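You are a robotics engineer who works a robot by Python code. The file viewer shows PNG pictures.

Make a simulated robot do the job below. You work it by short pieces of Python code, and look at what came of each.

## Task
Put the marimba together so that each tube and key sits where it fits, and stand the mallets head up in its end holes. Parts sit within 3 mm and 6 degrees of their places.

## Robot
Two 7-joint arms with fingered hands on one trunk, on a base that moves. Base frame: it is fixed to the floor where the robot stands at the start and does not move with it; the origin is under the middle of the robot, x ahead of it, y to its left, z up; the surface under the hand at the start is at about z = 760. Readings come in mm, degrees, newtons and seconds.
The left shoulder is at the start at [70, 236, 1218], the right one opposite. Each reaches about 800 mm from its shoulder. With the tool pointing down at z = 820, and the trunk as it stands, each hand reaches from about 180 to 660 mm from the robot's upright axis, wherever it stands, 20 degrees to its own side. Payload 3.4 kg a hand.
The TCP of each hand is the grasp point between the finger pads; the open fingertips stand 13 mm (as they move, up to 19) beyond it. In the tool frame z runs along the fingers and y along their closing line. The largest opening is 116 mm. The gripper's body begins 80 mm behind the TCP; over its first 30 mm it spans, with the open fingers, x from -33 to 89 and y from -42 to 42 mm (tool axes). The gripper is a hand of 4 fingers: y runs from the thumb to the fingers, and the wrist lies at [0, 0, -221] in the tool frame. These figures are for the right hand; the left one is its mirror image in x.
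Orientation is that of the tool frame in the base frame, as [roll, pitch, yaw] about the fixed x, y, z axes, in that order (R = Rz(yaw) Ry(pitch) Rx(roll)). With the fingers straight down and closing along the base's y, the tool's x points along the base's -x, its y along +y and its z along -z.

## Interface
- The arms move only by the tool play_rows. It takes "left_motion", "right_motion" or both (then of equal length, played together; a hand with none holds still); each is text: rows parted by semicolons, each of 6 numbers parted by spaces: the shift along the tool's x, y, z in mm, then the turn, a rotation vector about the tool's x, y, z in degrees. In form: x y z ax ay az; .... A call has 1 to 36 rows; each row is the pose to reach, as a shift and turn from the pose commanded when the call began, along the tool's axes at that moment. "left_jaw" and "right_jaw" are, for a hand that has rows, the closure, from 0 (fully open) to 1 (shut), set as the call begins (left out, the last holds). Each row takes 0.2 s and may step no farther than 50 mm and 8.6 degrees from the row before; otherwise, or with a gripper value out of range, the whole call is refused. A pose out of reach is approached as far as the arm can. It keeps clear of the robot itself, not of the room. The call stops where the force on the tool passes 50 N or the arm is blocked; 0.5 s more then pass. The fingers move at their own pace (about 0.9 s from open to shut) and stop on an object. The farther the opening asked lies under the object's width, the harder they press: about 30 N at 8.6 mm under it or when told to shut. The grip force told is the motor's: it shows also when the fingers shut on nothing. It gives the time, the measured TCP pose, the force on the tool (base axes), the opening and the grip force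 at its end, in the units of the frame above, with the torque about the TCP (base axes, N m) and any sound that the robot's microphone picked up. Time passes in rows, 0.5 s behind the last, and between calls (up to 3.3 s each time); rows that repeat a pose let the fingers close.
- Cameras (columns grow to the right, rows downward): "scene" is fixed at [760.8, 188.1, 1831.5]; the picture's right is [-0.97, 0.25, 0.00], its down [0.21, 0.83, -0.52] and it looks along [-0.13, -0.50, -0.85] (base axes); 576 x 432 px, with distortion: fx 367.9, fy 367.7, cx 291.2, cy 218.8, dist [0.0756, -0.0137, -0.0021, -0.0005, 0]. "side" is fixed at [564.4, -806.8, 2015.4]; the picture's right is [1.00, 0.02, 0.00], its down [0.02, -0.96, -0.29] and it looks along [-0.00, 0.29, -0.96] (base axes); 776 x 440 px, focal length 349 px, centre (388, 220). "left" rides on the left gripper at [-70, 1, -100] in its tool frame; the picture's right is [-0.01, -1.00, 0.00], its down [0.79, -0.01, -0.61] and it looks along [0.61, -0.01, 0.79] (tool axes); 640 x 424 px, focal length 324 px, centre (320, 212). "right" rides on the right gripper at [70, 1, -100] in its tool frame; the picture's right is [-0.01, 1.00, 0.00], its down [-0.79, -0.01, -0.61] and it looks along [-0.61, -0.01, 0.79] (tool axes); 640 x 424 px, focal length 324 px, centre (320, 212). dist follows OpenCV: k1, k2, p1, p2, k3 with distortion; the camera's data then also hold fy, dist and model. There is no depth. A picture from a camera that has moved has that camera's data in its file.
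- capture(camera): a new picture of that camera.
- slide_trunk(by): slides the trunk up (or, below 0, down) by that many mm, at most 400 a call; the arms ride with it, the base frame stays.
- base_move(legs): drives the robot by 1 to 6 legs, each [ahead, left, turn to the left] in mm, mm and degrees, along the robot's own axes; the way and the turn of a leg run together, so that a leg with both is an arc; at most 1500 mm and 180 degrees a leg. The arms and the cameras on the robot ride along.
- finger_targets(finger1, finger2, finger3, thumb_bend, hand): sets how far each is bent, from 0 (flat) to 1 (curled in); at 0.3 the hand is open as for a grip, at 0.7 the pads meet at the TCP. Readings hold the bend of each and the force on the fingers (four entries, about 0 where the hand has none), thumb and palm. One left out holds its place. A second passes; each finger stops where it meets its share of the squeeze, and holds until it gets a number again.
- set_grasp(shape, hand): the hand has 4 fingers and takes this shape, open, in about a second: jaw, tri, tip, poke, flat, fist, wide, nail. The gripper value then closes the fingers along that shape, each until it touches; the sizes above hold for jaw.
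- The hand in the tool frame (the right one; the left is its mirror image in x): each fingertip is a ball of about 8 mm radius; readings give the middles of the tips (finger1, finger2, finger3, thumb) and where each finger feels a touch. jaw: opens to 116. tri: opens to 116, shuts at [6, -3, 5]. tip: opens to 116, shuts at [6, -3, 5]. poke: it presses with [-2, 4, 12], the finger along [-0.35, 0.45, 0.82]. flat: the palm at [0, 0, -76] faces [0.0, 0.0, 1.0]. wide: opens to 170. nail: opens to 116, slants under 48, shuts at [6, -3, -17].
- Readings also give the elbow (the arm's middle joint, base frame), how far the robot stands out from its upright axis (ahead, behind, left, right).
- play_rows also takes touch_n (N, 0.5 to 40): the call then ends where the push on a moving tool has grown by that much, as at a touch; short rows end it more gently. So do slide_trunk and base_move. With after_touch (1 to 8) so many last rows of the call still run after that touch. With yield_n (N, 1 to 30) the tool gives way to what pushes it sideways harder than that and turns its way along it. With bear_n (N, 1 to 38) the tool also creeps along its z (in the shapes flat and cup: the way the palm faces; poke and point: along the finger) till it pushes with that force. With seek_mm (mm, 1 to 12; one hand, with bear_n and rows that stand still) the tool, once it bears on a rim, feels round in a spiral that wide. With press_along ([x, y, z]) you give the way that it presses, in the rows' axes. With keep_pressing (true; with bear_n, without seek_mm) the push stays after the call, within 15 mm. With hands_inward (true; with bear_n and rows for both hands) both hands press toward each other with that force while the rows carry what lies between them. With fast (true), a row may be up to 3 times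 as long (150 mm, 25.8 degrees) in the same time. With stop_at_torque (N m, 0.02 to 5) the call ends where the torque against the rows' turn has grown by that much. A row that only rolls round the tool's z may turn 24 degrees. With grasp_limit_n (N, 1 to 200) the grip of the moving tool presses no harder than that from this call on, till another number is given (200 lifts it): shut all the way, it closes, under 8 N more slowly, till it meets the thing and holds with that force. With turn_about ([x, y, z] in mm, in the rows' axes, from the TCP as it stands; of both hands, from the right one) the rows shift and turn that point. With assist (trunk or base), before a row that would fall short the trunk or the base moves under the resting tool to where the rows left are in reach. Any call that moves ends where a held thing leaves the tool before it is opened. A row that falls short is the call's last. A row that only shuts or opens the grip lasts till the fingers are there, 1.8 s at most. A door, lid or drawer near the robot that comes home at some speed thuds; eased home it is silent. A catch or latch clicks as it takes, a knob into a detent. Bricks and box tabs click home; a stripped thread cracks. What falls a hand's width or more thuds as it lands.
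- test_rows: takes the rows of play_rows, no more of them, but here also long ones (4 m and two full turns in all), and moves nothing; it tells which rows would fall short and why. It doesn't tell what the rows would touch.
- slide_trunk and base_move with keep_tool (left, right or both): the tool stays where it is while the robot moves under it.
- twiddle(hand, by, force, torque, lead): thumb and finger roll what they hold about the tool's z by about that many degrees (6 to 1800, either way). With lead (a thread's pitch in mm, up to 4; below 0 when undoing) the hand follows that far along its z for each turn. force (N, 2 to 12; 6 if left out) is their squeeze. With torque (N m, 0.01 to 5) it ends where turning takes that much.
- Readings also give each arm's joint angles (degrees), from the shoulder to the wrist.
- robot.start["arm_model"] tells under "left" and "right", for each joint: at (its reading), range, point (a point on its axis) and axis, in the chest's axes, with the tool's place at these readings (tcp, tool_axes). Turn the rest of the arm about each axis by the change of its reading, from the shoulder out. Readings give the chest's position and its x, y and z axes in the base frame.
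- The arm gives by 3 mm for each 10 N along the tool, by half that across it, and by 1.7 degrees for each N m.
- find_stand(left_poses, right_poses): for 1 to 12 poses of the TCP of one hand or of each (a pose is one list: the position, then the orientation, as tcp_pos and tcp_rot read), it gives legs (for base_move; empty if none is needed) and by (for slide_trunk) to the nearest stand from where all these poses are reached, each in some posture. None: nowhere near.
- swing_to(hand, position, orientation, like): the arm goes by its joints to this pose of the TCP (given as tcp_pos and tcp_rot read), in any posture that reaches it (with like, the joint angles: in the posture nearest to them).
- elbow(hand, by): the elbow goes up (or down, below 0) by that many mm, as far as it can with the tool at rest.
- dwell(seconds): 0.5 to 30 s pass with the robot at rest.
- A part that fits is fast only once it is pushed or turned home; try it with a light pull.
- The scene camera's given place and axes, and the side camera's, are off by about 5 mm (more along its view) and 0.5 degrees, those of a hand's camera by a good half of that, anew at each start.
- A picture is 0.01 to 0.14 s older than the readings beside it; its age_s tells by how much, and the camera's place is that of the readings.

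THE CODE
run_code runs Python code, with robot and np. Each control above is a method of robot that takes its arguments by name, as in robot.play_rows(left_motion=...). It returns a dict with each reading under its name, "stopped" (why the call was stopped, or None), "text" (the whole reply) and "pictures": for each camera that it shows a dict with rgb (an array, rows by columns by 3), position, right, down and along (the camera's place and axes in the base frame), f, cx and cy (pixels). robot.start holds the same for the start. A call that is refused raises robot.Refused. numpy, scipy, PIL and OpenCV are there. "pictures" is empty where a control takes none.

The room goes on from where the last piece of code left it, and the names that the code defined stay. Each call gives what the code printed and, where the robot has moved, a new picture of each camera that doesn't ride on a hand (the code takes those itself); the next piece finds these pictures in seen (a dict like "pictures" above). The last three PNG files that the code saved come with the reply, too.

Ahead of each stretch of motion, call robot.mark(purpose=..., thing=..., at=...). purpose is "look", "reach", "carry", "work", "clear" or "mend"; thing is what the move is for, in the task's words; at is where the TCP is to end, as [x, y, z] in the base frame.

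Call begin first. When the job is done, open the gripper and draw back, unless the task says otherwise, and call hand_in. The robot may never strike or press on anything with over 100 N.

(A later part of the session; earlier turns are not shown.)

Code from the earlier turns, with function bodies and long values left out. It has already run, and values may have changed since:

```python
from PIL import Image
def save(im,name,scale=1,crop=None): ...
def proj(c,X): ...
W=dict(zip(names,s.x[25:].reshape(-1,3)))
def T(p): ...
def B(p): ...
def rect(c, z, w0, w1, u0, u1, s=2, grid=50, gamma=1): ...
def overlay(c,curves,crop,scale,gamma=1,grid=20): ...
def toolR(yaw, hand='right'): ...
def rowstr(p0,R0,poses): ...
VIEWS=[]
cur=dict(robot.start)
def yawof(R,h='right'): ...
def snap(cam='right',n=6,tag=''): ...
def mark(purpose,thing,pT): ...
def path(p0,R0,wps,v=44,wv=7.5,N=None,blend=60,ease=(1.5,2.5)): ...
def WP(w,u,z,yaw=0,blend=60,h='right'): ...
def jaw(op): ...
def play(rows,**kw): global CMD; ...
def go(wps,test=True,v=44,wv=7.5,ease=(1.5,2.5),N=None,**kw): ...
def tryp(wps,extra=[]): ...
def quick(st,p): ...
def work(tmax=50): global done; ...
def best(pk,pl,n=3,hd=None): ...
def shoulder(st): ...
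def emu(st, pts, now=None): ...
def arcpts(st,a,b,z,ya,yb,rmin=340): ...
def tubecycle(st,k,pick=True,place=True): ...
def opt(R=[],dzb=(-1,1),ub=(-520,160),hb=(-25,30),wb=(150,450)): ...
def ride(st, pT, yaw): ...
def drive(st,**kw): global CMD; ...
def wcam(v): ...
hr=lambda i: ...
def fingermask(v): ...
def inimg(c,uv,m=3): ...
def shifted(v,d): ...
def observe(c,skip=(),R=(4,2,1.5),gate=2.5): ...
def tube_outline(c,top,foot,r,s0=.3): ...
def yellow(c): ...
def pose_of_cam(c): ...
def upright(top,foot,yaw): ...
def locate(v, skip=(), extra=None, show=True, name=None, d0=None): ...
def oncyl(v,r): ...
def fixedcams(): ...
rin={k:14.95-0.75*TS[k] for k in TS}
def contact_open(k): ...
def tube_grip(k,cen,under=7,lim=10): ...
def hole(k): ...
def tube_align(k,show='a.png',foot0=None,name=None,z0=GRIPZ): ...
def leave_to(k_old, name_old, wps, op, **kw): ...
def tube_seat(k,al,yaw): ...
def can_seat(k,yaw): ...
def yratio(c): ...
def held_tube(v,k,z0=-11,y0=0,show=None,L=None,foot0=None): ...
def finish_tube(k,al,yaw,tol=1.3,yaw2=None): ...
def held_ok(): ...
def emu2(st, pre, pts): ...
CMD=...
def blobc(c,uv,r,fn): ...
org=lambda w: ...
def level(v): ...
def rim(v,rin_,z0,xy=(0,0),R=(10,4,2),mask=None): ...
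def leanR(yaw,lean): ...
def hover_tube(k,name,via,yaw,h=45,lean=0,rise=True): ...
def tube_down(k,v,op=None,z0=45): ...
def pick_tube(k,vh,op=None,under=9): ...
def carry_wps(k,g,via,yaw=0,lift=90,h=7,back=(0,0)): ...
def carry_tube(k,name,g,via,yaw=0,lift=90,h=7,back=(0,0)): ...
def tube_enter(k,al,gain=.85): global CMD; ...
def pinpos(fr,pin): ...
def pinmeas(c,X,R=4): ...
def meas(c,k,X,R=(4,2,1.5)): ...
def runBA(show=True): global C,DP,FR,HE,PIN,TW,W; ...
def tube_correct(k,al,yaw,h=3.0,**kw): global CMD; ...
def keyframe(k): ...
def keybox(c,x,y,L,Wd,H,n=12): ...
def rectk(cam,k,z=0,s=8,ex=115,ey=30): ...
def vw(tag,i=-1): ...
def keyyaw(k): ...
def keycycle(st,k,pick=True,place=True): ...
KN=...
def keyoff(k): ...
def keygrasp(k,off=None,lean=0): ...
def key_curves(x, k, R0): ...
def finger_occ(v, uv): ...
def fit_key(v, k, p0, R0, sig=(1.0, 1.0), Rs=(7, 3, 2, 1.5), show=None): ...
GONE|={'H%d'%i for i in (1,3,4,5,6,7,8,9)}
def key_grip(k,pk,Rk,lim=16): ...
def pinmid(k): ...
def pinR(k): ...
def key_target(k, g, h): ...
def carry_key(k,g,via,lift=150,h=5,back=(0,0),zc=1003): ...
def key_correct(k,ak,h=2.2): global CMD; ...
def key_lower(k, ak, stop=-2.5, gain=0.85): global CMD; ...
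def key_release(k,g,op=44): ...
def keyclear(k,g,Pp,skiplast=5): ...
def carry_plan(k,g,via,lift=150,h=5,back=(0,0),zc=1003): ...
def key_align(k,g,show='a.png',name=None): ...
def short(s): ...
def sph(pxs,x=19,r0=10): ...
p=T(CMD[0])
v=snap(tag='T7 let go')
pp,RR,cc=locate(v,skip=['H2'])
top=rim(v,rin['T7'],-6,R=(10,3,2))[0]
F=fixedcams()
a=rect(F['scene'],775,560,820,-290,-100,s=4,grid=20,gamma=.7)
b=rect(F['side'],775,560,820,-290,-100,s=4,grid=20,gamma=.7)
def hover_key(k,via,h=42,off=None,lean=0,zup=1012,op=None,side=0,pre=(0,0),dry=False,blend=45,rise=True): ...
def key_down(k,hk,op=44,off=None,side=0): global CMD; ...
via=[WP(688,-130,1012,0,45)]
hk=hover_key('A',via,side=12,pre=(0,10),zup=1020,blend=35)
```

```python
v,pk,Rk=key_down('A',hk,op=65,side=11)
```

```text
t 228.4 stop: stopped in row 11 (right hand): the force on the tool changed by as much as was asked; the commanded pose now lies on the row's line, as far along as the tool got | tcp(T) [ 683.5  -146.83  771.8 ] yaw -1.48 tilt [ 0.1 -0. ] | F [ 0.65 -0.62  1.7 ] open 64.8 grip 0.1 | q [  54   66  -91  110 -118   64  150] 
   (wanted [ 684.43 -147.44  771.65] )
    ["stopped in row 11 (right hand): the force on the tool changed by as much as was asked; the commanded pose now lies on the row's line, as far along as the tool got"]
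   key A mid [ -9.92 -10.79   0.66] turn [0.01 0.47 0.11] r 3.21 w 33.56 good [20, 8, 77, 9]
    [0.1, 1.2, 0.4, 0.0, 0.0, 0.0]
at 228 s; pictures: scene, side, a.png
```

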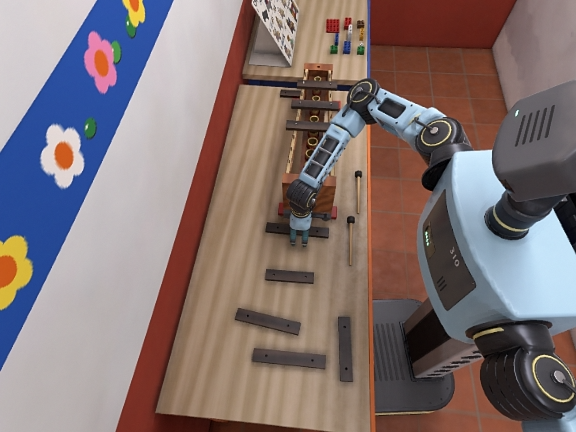

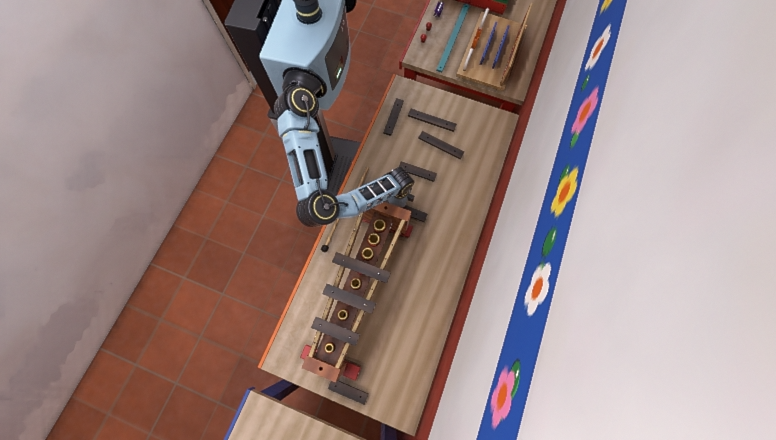

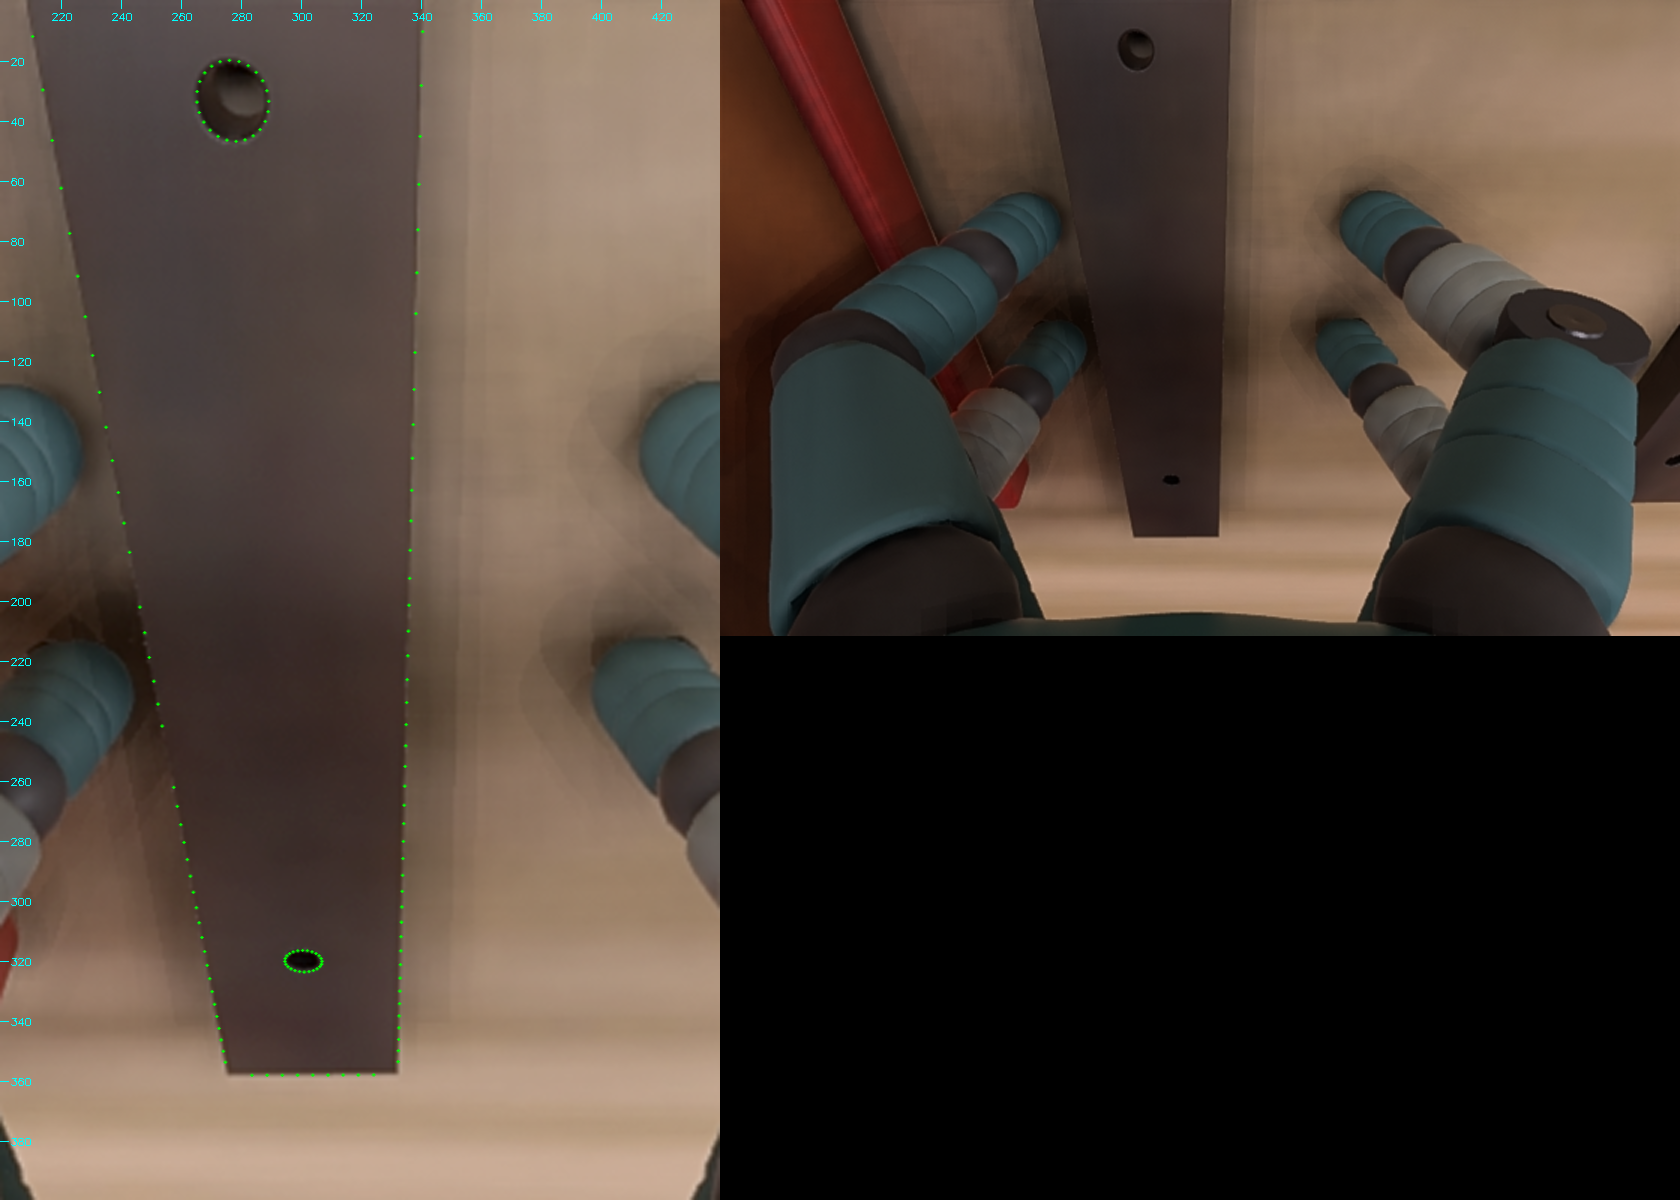

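```python
r=play('0 0 0 0 0 0',right_jaw=jaw(22),grasp_limit_n=16)
print(cur['right_finger forces'],cur['right_fingertips'],cur.get('right_touch'))
v=snap(tag='grip KA'); GONE.add('KA')
y0=float(np.mean(np.array(cur['right_fingertips'])[:,1]))
pk2,Rk2,gd=fit_key(v,'A',np.array([pk[0],y0,pk[2]]),Rk,sig=(.5,.5),show='b.png'); gk=dict(pk=pk2,Rk=Rk2,good=gd)
via=[WP(675,-170,1008,0,45)]
carry_plan('A',gk,via,lift=205,back=(0,12))
```

```text
t 229.5 stop: None | tcp(T) [ 684.43 -148.83  772.  ] yaw -1.48 tilt [-0.  -0.1] | F [ 0.65 -0.62  0.9 ] open 34.0 grip 15.7 | q [  54   66  -91  110 -118   64  150] 
   read - commanded [ 0.93 -2.    0.2 ] [-0.1  0.1 -0. ]
[11.9, 12.0, 12.0, 0.1, 11.7, 0.1] [[19.0, 21.3, 3.3], [-18.7, 21.8, 4.2], [-19.0, -22.3, 3.4], [19.1, -24.1, 2.6]] [[18.2, 15.6, 2.8], [-18.7, 15.9, 4.1], [-18.2, -17.9, 3.1], [18.7, -18.2, 3.3]]
   key A mid [-9.87 -0.52 -0.24] turn [ 0.29  0.58 -0.31] r 3.23 w 33.39 good [24, 12, 60, 9]
[[ 683. -146.  780.   -1.  213.   44. 9999.  770.]
 [ 683. -145.  807.   -1.  213.   46. 9999.  796.]
 [ 683. -142.  850.   -1.  213.   48. 9999.  839.]
 [ 683. -140.  893.   -1.  213.   51. 9999.  883.]
 [ 683. -138.  937.   -1.  213.   52. 9999.  926.]
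 [ 681. -144.  980.   -1.  215.   47. 9999.  969.]
 [ 674. -177. 1004.   -0.  222.   31. 9999.  993.]
 [ 667. -220. 1006.   -0.  230.   29. 9999.  996.]
 [ 661. -257. 1004.   -0.  236.   27. 9999.  994.]
 [ 656. -284. 1000.   -0.  240.   23. 9999.  990.]
 [ 655. -291.  986.   -0.  242.   10. 9999.  977.]
 [ 655. -291.  981.   -0.  242.    4. 9999.  971.]]
at 229 s; pictures: scene, side, b.png
```

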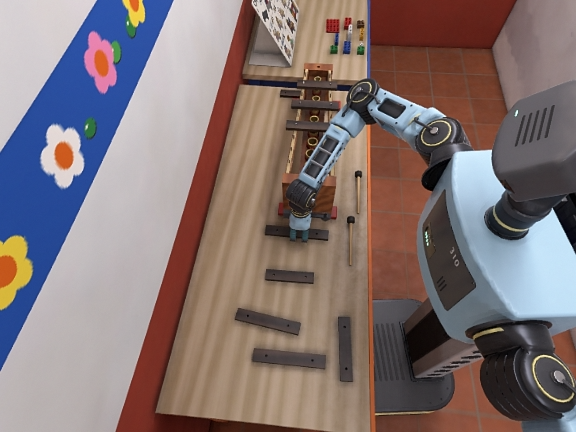

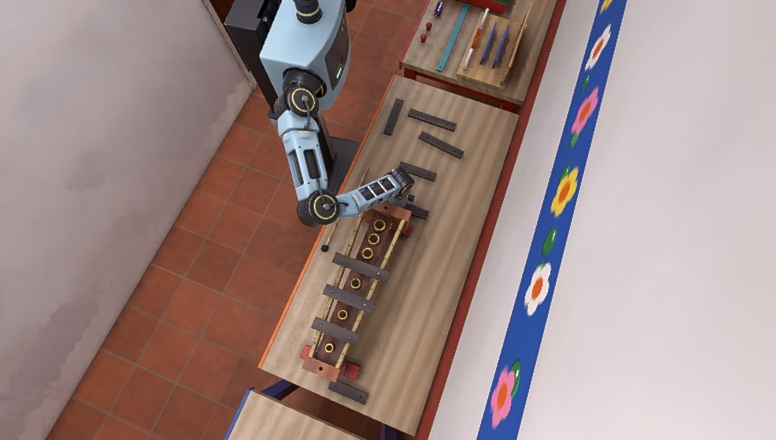

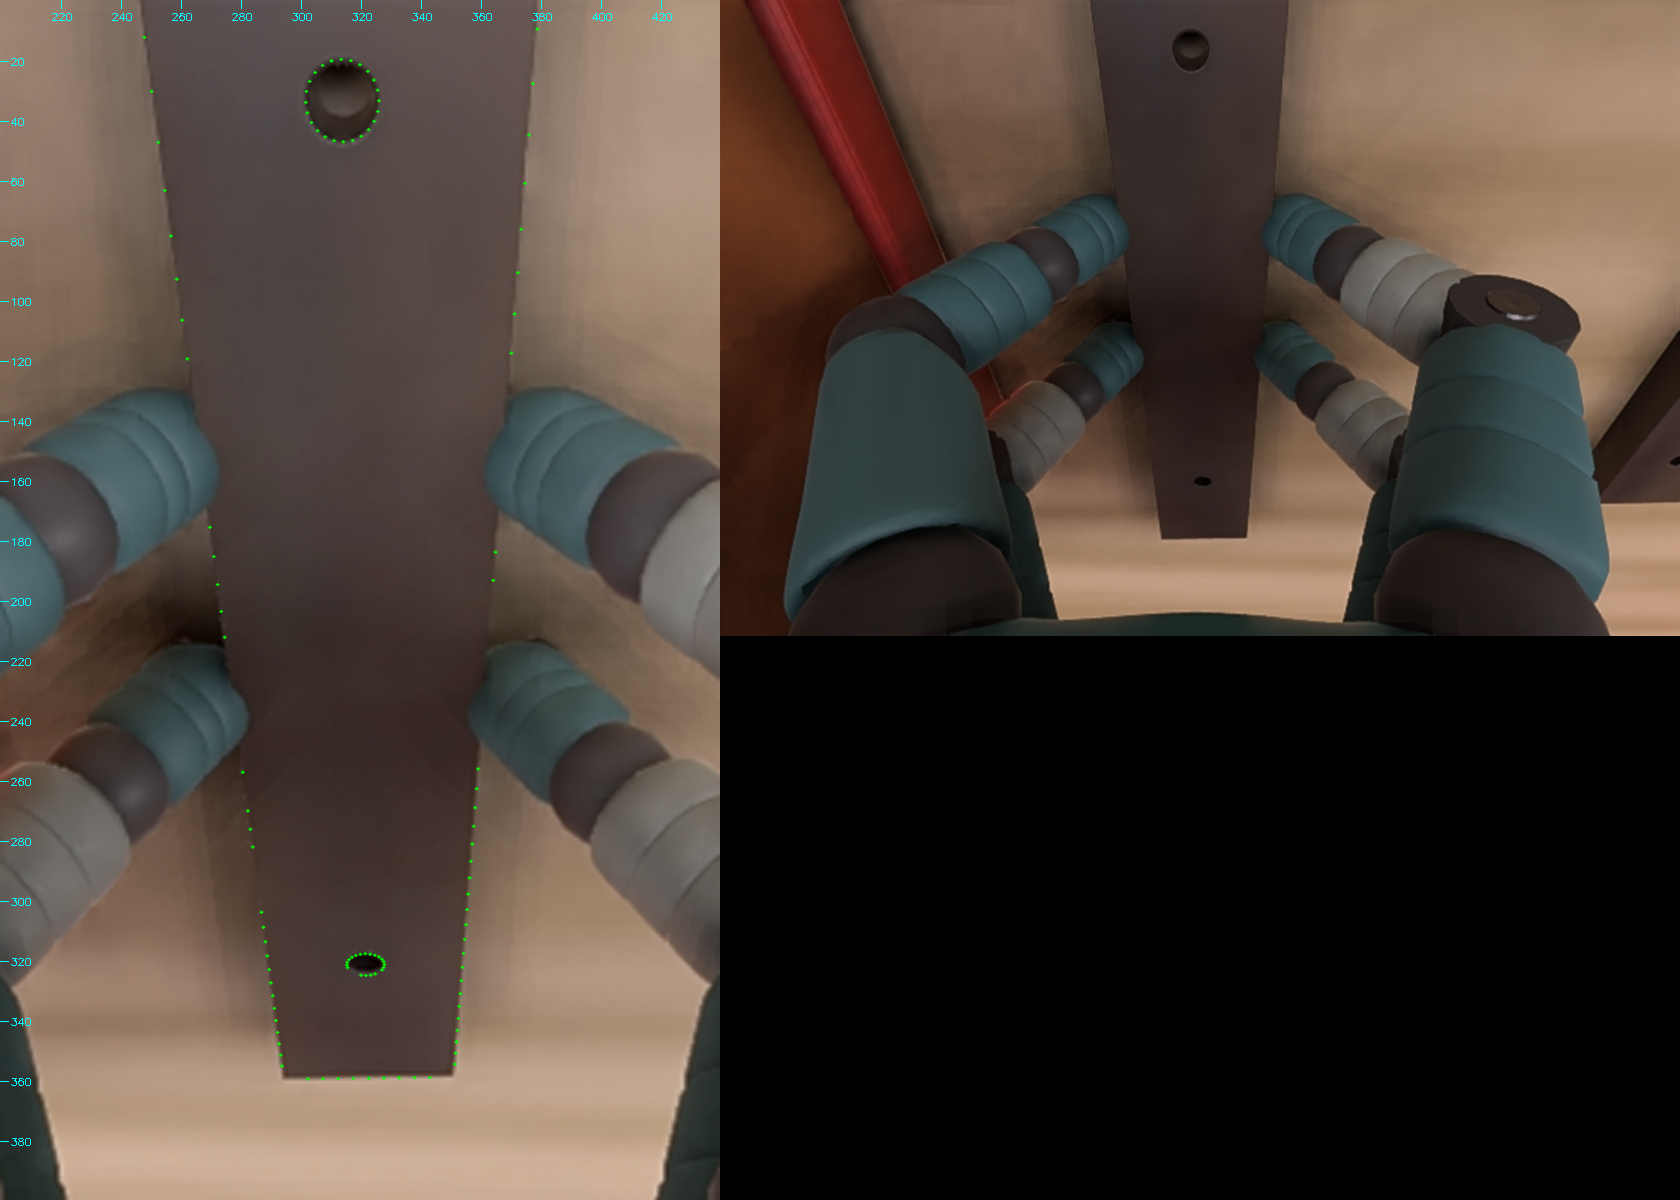

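```python
ak=carry_key('A',gk,via,lift=205,back=(0,12))
```

```text
(13, 'every row is in reach')
t 232.4 stop: None | tcp(T) [ 654.35 -293.14  982.8 ] yaw -0.28 tilt [0.3 0.3] | F [-0.49  0.78 -0.4 ] open 34.2 grip 16.4 | q [ 69 105 -75 126 -89  82 120] 
   read - commanded [-0.6  -1.67  1.86] [0.01 0.28 0.02]
   key A mid [-10.    -0.45  -0.29] turn [ 0.25  0.71 -0.36] r 3.26 w 33.28 good [24, 7, 55, 9]
   holes moved by px [-0.    0.7   0.25 -0.01]
   located [ 654.93 -293.39  981.9 ] vs readings [ 0.32 -0.29 -0.33] [-0.04  0.01 -0.  ] ['KC1', 'PN2'] rms 0.03
   hole - pin tip: near [-0.03 -1.95  6.31] far [-0.03 -1.85  5.54] fingers [12.0, 11.6, 12.0, 0.0, 11.5, 0.1]
at 232 s; pictures: scene, side, a.png
```

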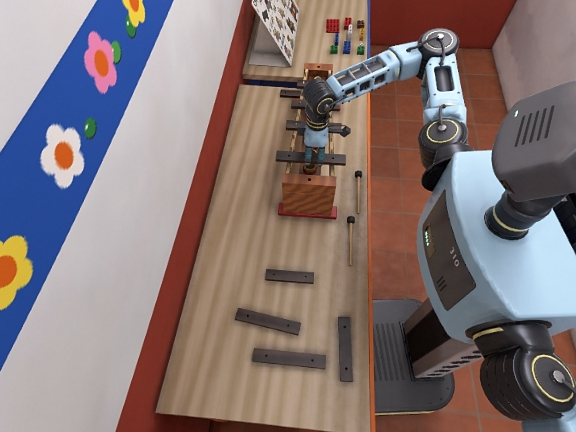

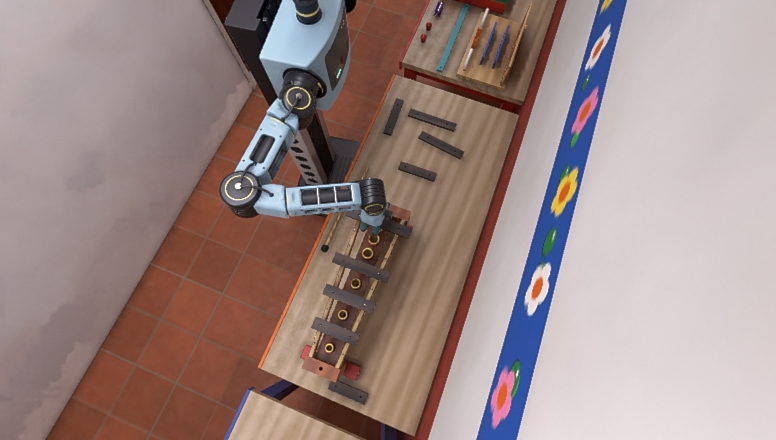

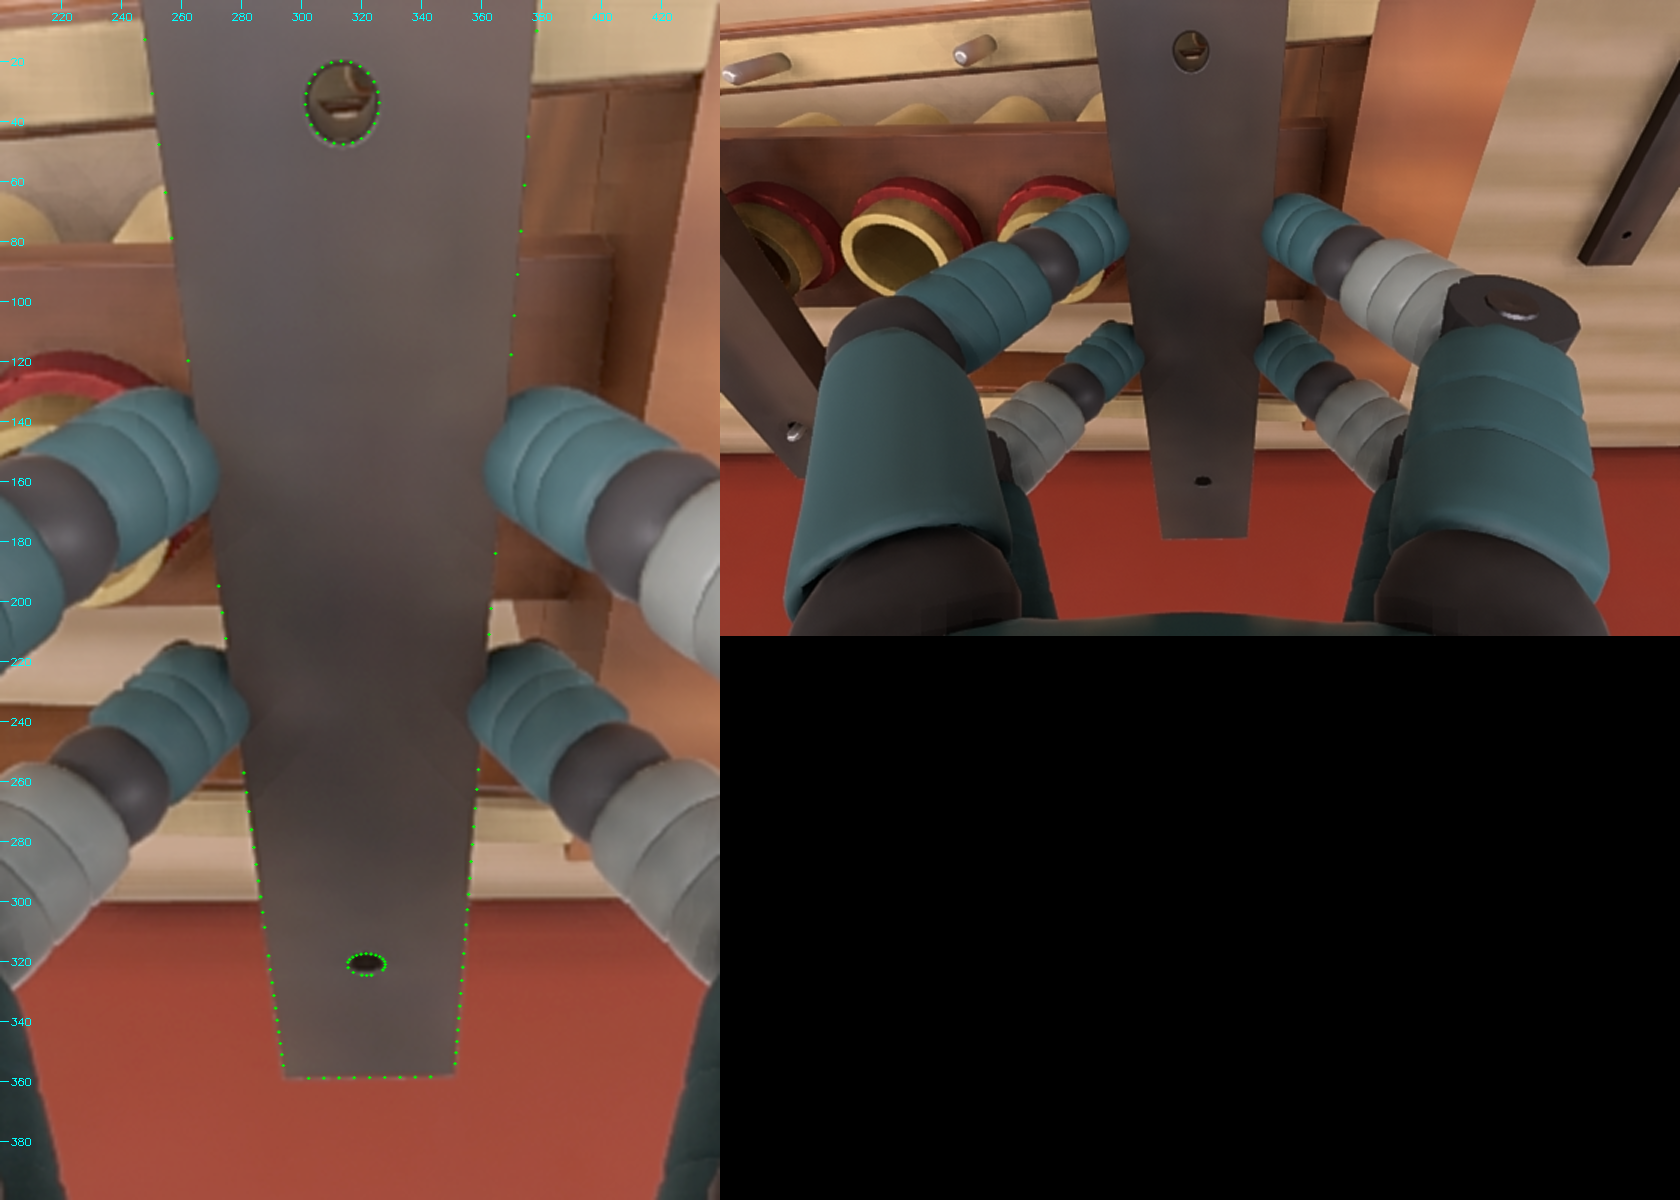

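```python
ak=key_correct('A',ak,h=2.8)
if np.abs(ak['e'][:,:2]).max()<.9: e=key_lower('A',ak,stop=1,gain=.6)
```

```text
t 232.9 stop: None | tcp(T) [ 654.13 -291.94  979.9 ] yaw -0.38 tilt [0.7 0.3] | F [ 0.67 -0.4  -0.8 ] open 34.2 grip 16.0 | q [ 69 105 -75 126 -89  81 120] 
   read - commanded [-0.77 -0.46  1.18] [ 0.02 -0.07 -0.06]
   key A mid [-9.99 -0.45 -0.33] turn [ 0.27  0.73 -0.36] r 3.25 w 33.25 good [24, 8, 56, 9]
   holes moved by px [ 0.04  0.69  0.24 -0.01]
   located [ 654.55 -291.78  979.02] vs readings [-0.01  0.5  -0.  ] [0.01 0.03 0.05] ['KC1', 'PN2'] rms 0.05
   hole - pin tip: near [-0.35 -0.33  3.07] far [-0.35 -0.21  3.18] fingers [12.0, 11.6, 12.1, 0.0, 11.5, 0.1]
t 235.0 stop: stopped in row 7 (right hand): the force on the tool changed by as much as was asked; the commanded pose now lies on the row's line, as far along as the tool got | tcp(T) [ 654.35 -290.48  963.4 ] yaw -0.38 tilt [0.7 0.3] | F [-0.24  0.66 -0.1 ] open 34.2 grip 15.4 | q [ 67 104 -77 126 -91  78 120] 
   (wanted [ 654.77 -291.6   957.9 ] )
    ["stopped in row 7 (right hand): the force on the tool changed by as much as was asked; the commanded pose now lies on the row's line, as far along as the tool got"]
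   key A mid [-10.12  -0.53   0.01] turn [ 0.28  0.92 -0.35] r 3.30 w 33.39 good [24, 10, 52, 9]
   located [ 654.29 -291.    962.69] vs readings [ 0.55 -0.04 -0.2 ] [0.03 0.04 0.04] ['KC1', 'PN2', 'PF2'] rms 0.11
   hole - pin tip [ -0.46   0.44 -13.12] [ -0.46   0.5  -13.87] moment [-0.01, 0.06, 0.0]
at 235 s; pictures: scene, side, a.png
```

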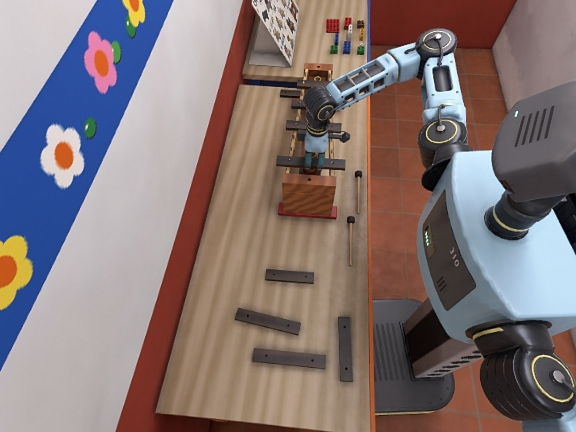

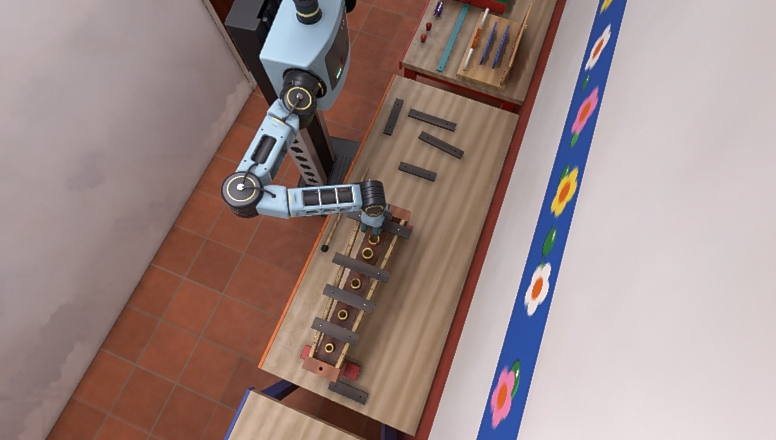

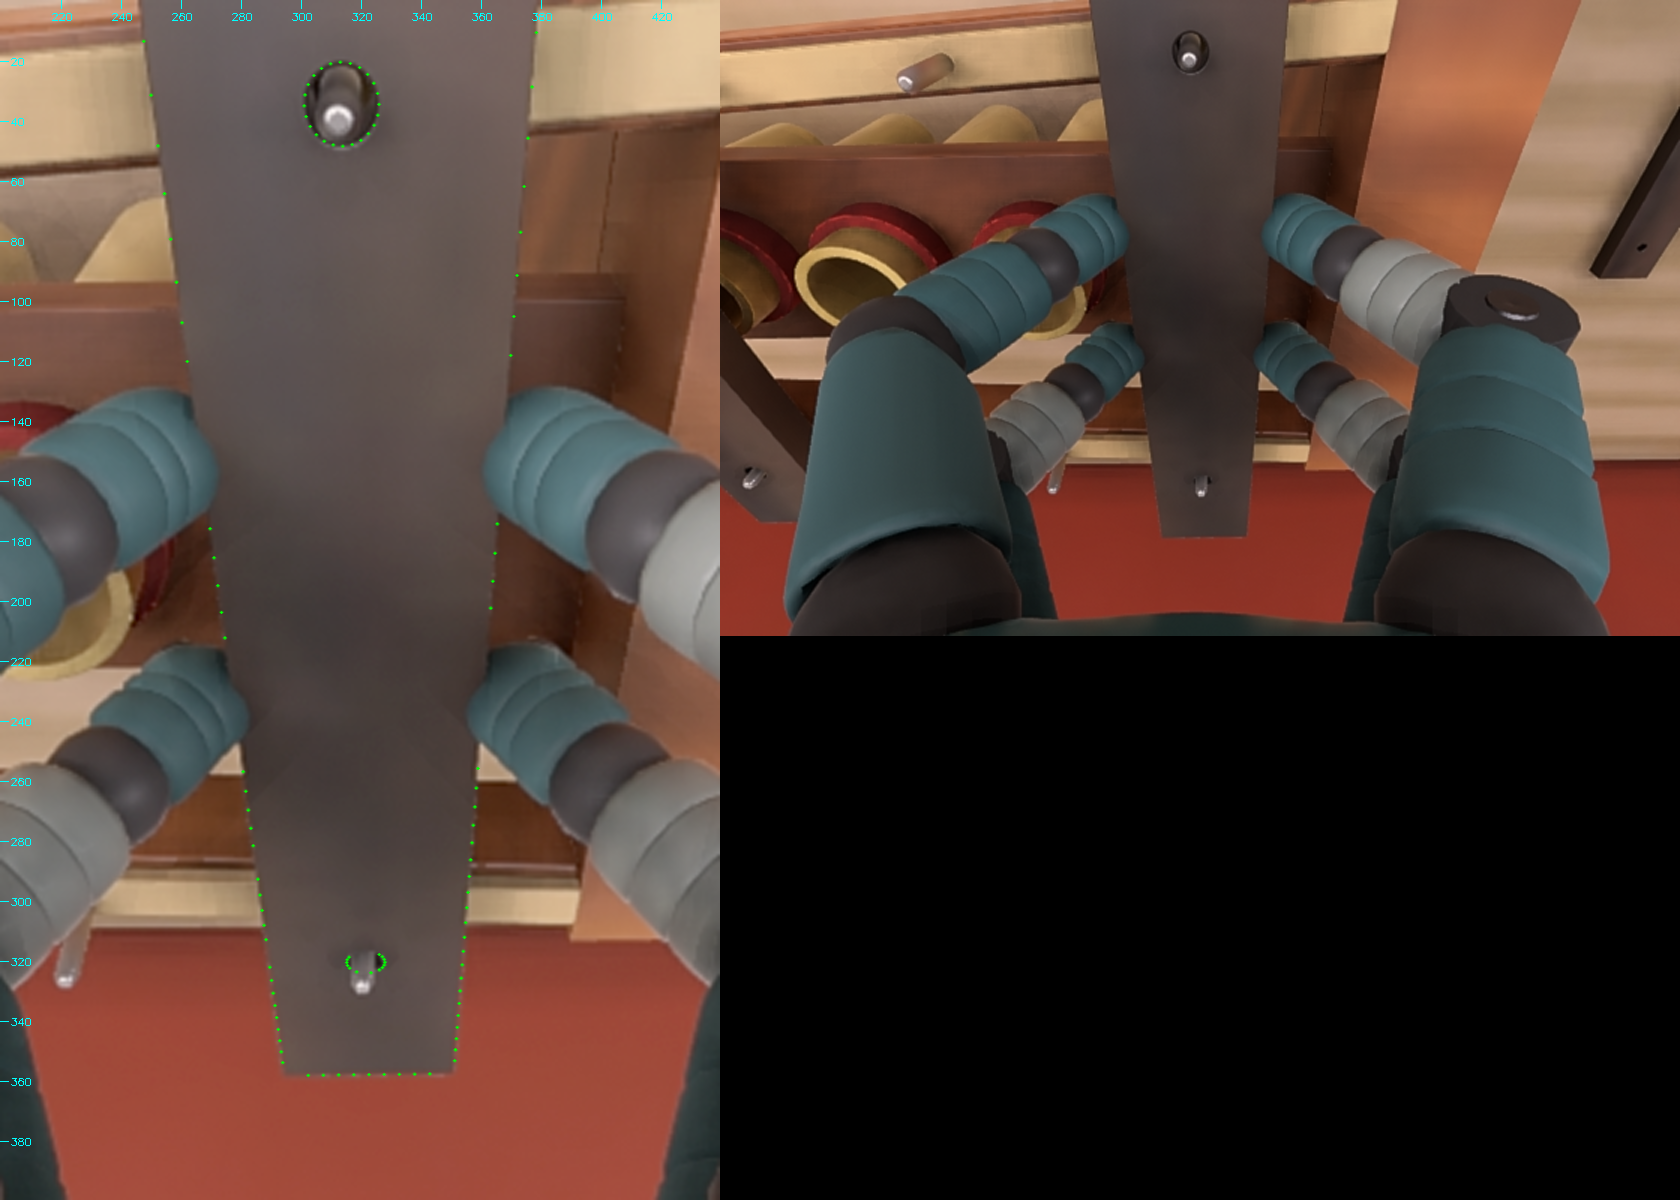

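```python
v,c_=key_release('A',ak,op=44)
GONE.update({'PN1','PF1'})
```

```text
t 236.4 stop: None | tcp(T) [ 654.29 -290.61  963.7 ] yaw -0.38 tilt [0.7 0.3] | F [0.49 0.71 0.3 ] open 43.4 grip 0.0 | q [ 67 105 -77 126 -91  78 120] 
   read - commanded [0.   0.38 1.01] [-0.08 -0.11 -0.06]
   key A mid [-10.18  -0.38   0.58] turn [ 0.25  0.97 -0.31] r 3.31 w 33.50 good [24, 11, 63, 9]
   located [ 654.14 -291.11  963.27] vs readings [ 0.58 -0.02  0.1 ] [0.01 0.01 0.  ] ['KC1', 'PN2', 'PF2'] rms 0.19
   released: hole - pin tip [ -0.53   0.57 -13.11] [ -0.54   0.43 -13.83] [0.0, 0.0, 0.1, 0.1, 0.0, 0.1]
at 236 s; pictures: scene, side, a.png
```

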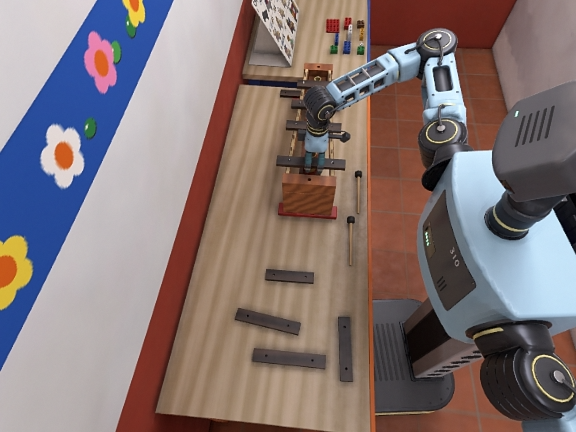

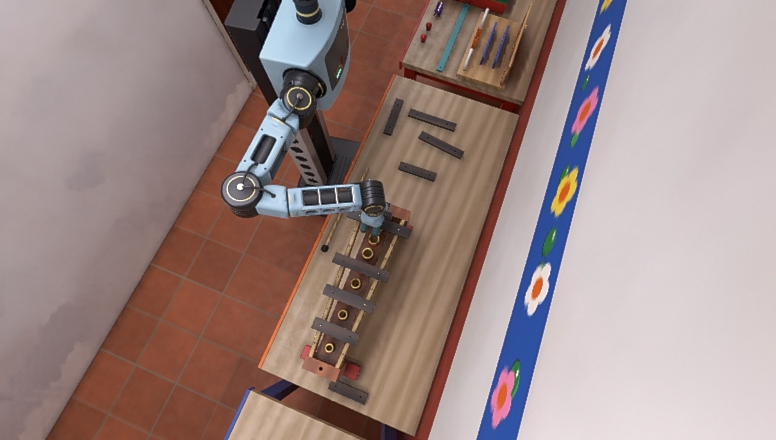

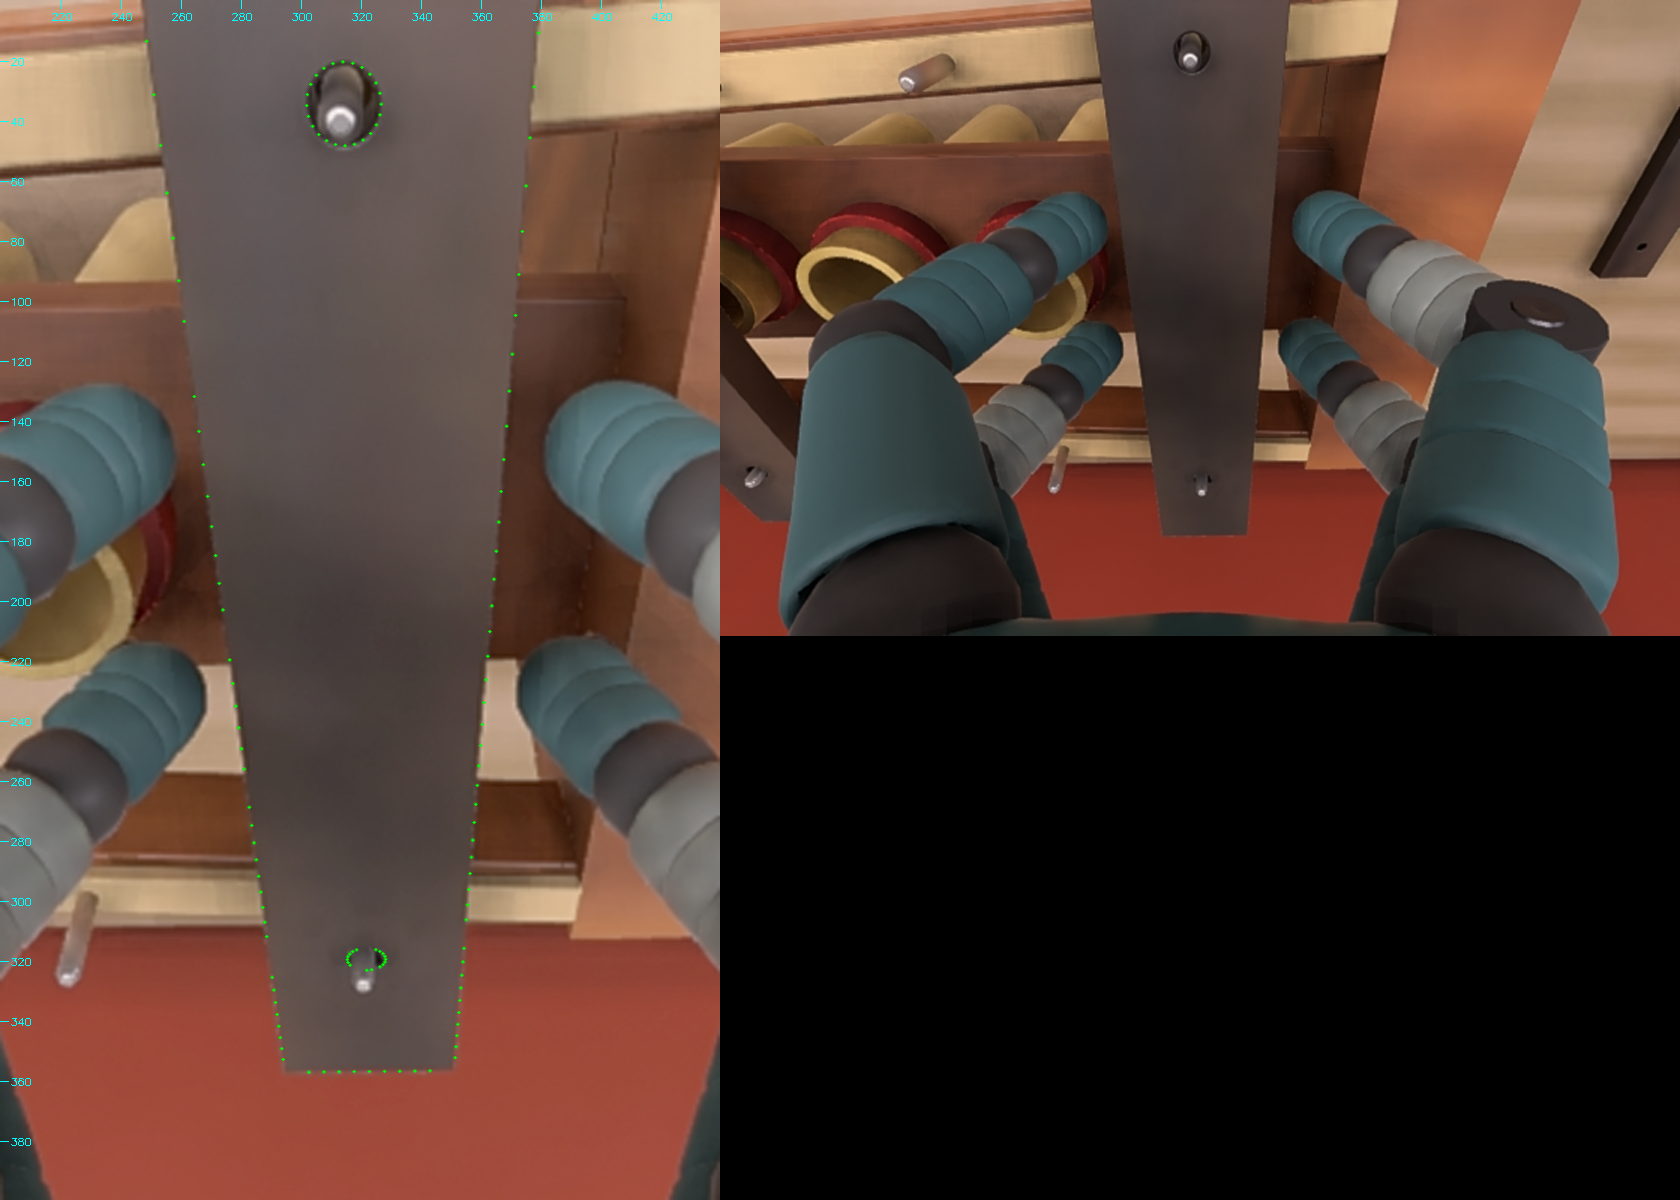

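```python
for vv in [x for x in VIEWS if x['tag'] in('KA let go','KB let go','KG let go')]+[VIEWS[81],VIEWS[89]]:
    p_,R_,cc=locate(vv,show=False); out={}
    for k in W:
        if k[0]=='P':
            m=meas(cc,k,W[k],(4,2,1.5))
            if m is not None: out[k+('*' if k in GONE else '')]=(m-proj(cc,W[k])).round(2)
    print(vv['tag'],out)
via=[WP(690,120,1005,0,130)]
hover_key('E',via,dry=True,pre=(0,-15))
```

```text
KG let go {'PN3': array([-0.01, -0.02]), 'PF3': array([-0.05,  0.08]), 'PN4*': array([0.12, 0.73]), 'PF4*': array([-0.16,  0.49]), 'PN5': array([-0.01, -0.05]), 'PF7': array([0.08, 0.04])}
KB let go {'PN7': array([ 0.01, -0.07]), 'PN8*': array([-0.05,  0.14]), 'PF8*': array([-0.4 ,  0.86]), 'PN9': array([0.  , 0.12])}
KA let go {'PN1*': array([1.12, 0.45]), 'PF1*': array([-0.01,  1.38]), 'PN2': array([-0.08, -0.01]), 'PF2': array([ 0.23, -0.04]), 'PF4*': array([-0.68,  0.87])}
KG over pins {'PF1*': array([-0.34, -0.07]), 'PN3': array([0.01, 0.02]), 'PN4*': array([-0.5 , -1.32]), 'PN5': array([-0.01, -0.02]), 'PN6*': array([-0.3 ,  0.31]), 'PF7': array([ 0.02, -0.02])}
KB over pins {'PF5': array([-0.13,  0.04]), 'PN7': array([ 0.08, -0.07]), 'PN9': array([-0.04,  0.02])}
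    (19, 'every row is in reach')
[[ 654. -290.  977.   -0.]
 [ 656. -266. 1009.   -0.]
 [ 660. -224. 1011.   -0.]
 [ 664. -181. 1010.   -0.]
 [ 668. -139. 1009.   -0.]
 [ 671.  -96. 1009.   -0.]
 [ 675.  -54. 1008.   -0.]
 [ 679.  -11. 1007.   -0.]
 [ 682.   31. 1005.   -0.]
 [ 684.   73.  998.   -0.]
 [ 686.  114.  986.   -0.]
 [ 685.  152.  965.   -0.]
 [ 682.  183.  936.   -0.]
 [ 679.  210.  904.   -0.]
 [ 677.  231.  867.   -1.]
 [ 677.  240.  838.   -1.]
 [ 677.  244.  820.   -1.]
 [ 677.  245.  814.   -1.]]
at 236 s; pictures: scene, side
```

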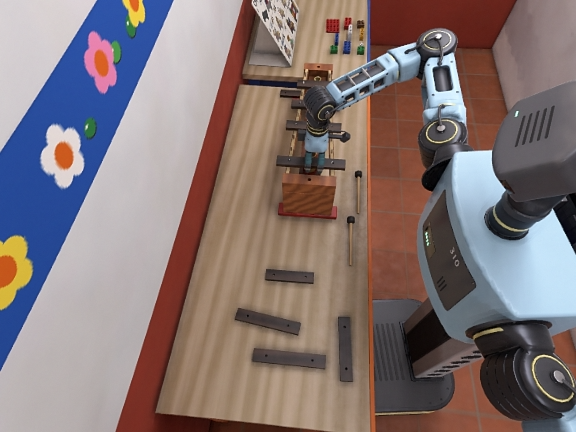

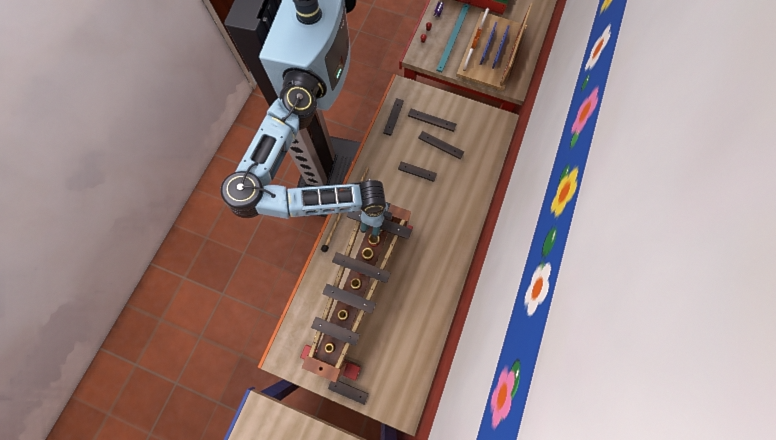

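```python
GONE-={k for k in GONE if k[0]=='P'}
via=[WP(680,-60,1008,0,150)]
hk=hover_key('E',via,pre=(0,-12))
if hk and min(hk['good'][:2])>6:
    v,pk,Rk=key_down('E',hk)
    if abs(pk[1])<2.5 and -.5<pk[2]<3.5:
        gk=key_grip('E',pk,Rk)
        viaE=[WP(675,-90,1005,0,150)]
        carry_plan('E',gk,viaE,lift=90,back=(0,-15))
```

```text
(18, 'every row is in reach')
t 240.8 stop: None | tcp(T) [679.07 246.43 813.4 ] yaw -0.48 tilt [ 0.2 -0.1] | F [ 0.74 -0.58 -0.1 ] open 43.5 grip 0.0 | q [  54   -9  -78   63 -130   88  167] 
   read - commanded [ 2.42  1.3  -0.48] [-0.1  -0.2   0.03]
   located [679.27 244.96 813.62] vs readings [-0.23 -0.5   0.54] [ 0.03  0.02 -0.15] ['KD1', 'KE1'] rms 0.35
   key E mid [-4.75  0.08 42.  ] turn [-0.07  0.24  0.03] r 2.92 w 33.93 good [11, 24, 83, 9]
   map [-4.42  0.22 41.75] elbow [ 585.4   -42.93 1068.2 ]
t 244.0 stop: stopped in row 11 (right hand): the force on the tool changed by as much as was asked; the commanded pose now lies on the row's line, as far along as the tool got | tcp(T) [678.42 244.39 773.9 ] yaw -0.48 tilt [ 0.2 -0.1] | F [-0.45  0.37  0.6 ] open 44.7 grip 0.0 | q [  51  -10  -80   56 -131   82  164] 
   (wanted [676.99 245.   771.64] )
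    ["stopped in row 11 (right hand): the force on the tool changed by as much as was asked; the commanded pose now lies on the row's line, as far along as the tool got"]
   key E mid [-5.01  1.42  1.65] turn [-0.1   0.35  0.02] r 3.04 w 33.77 good [16, 21, 77, 9]
    [0.0, 0.1, 0.0, 0.1, 0.0, 0.0]
t 244.9 stop: None | tcp(T) [678.36 244.58 773.9 ] yaw -0.48 tilt [ 0.2 -0.1] | F [-0.06 -0.13  0.9 ] open 31.1 grip 16.4 | q [  51  -11  -80   56 -131   82  164] 
   read - commanded [-0.07  0.19  0.  ] [0. 0. 0.]
    [13.4, 13.3, 13.2, 0.0, 13.6, 0.0] [[19.3, 21.9, 4.2], [-18.9, 21.4, 3.5], [-18.7, -22.5, 4.2], [18.6, -22.0, 4.5]] [[19.4, 17.5, 3.8], [-19.1, 15.9, 5.5], [-19.2, -17.1, 3.5], [19.4, -16.4, 3.8]]
   key E mid [-4.93  0.42  0.9 ] turn [0.49 0.57 0.16] r 3.10 w 33.60 good [17, 15, 61, 9]
[[ 678.  243.  783.   -0.  228.  435. 9999.  771.]
 [ 678.  238.  808.   -0.  228.  430. 9999.  797.]
 [ 678.  220.  848.   -0.  228.  413. 9999.  836.]
 [ 678.  190.  879.   -0.  228.  382. 9999.  867.]
 [ 678.  151.  899.   -0.  229.  343. 9999.  887.]
 [ 677.  111.  916.   -0.  229.  303. 9999.  905.]
 [ 677.   71.  934.   -0.  230.  263. 9999.  922.]
 [ 676.   31.  952.   -0.  230.  223. 9999.  940.]
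 [ 676.  -10.  967.   -0.  231.  183. 9999.  955.]
 [ 675.  -52.  981.   -0.  232.  141. 9999.  969.]
 [ 673.  -94.  991.    0.  233.  100. 9999.  979.]
 [ 672. -137.  999.    0.  235.   59. 9999.  987.]
 [ 669. -181. 1003.    0.  237.   28. 9999.  991.]
 [ 667. -225. 1004.    0.  240.   26. 9999.  993.]
 [ 664. -268. 1004.    0.  242.   25. 9999.  992.]
 [ 662. -306. 1003.    0.  245.   25. 9999.  992.]
 [ 660. -333. 1001.    0.  246.   23. 9999.  990.]
 [ 660. -342.  988.    0.  247.   10. 9999.  977.]
 [ 660. -342.  982.    0.  247.    4. 9999.  971.]]
at 245 s; pictures: scene, side, a.png, b.png
```

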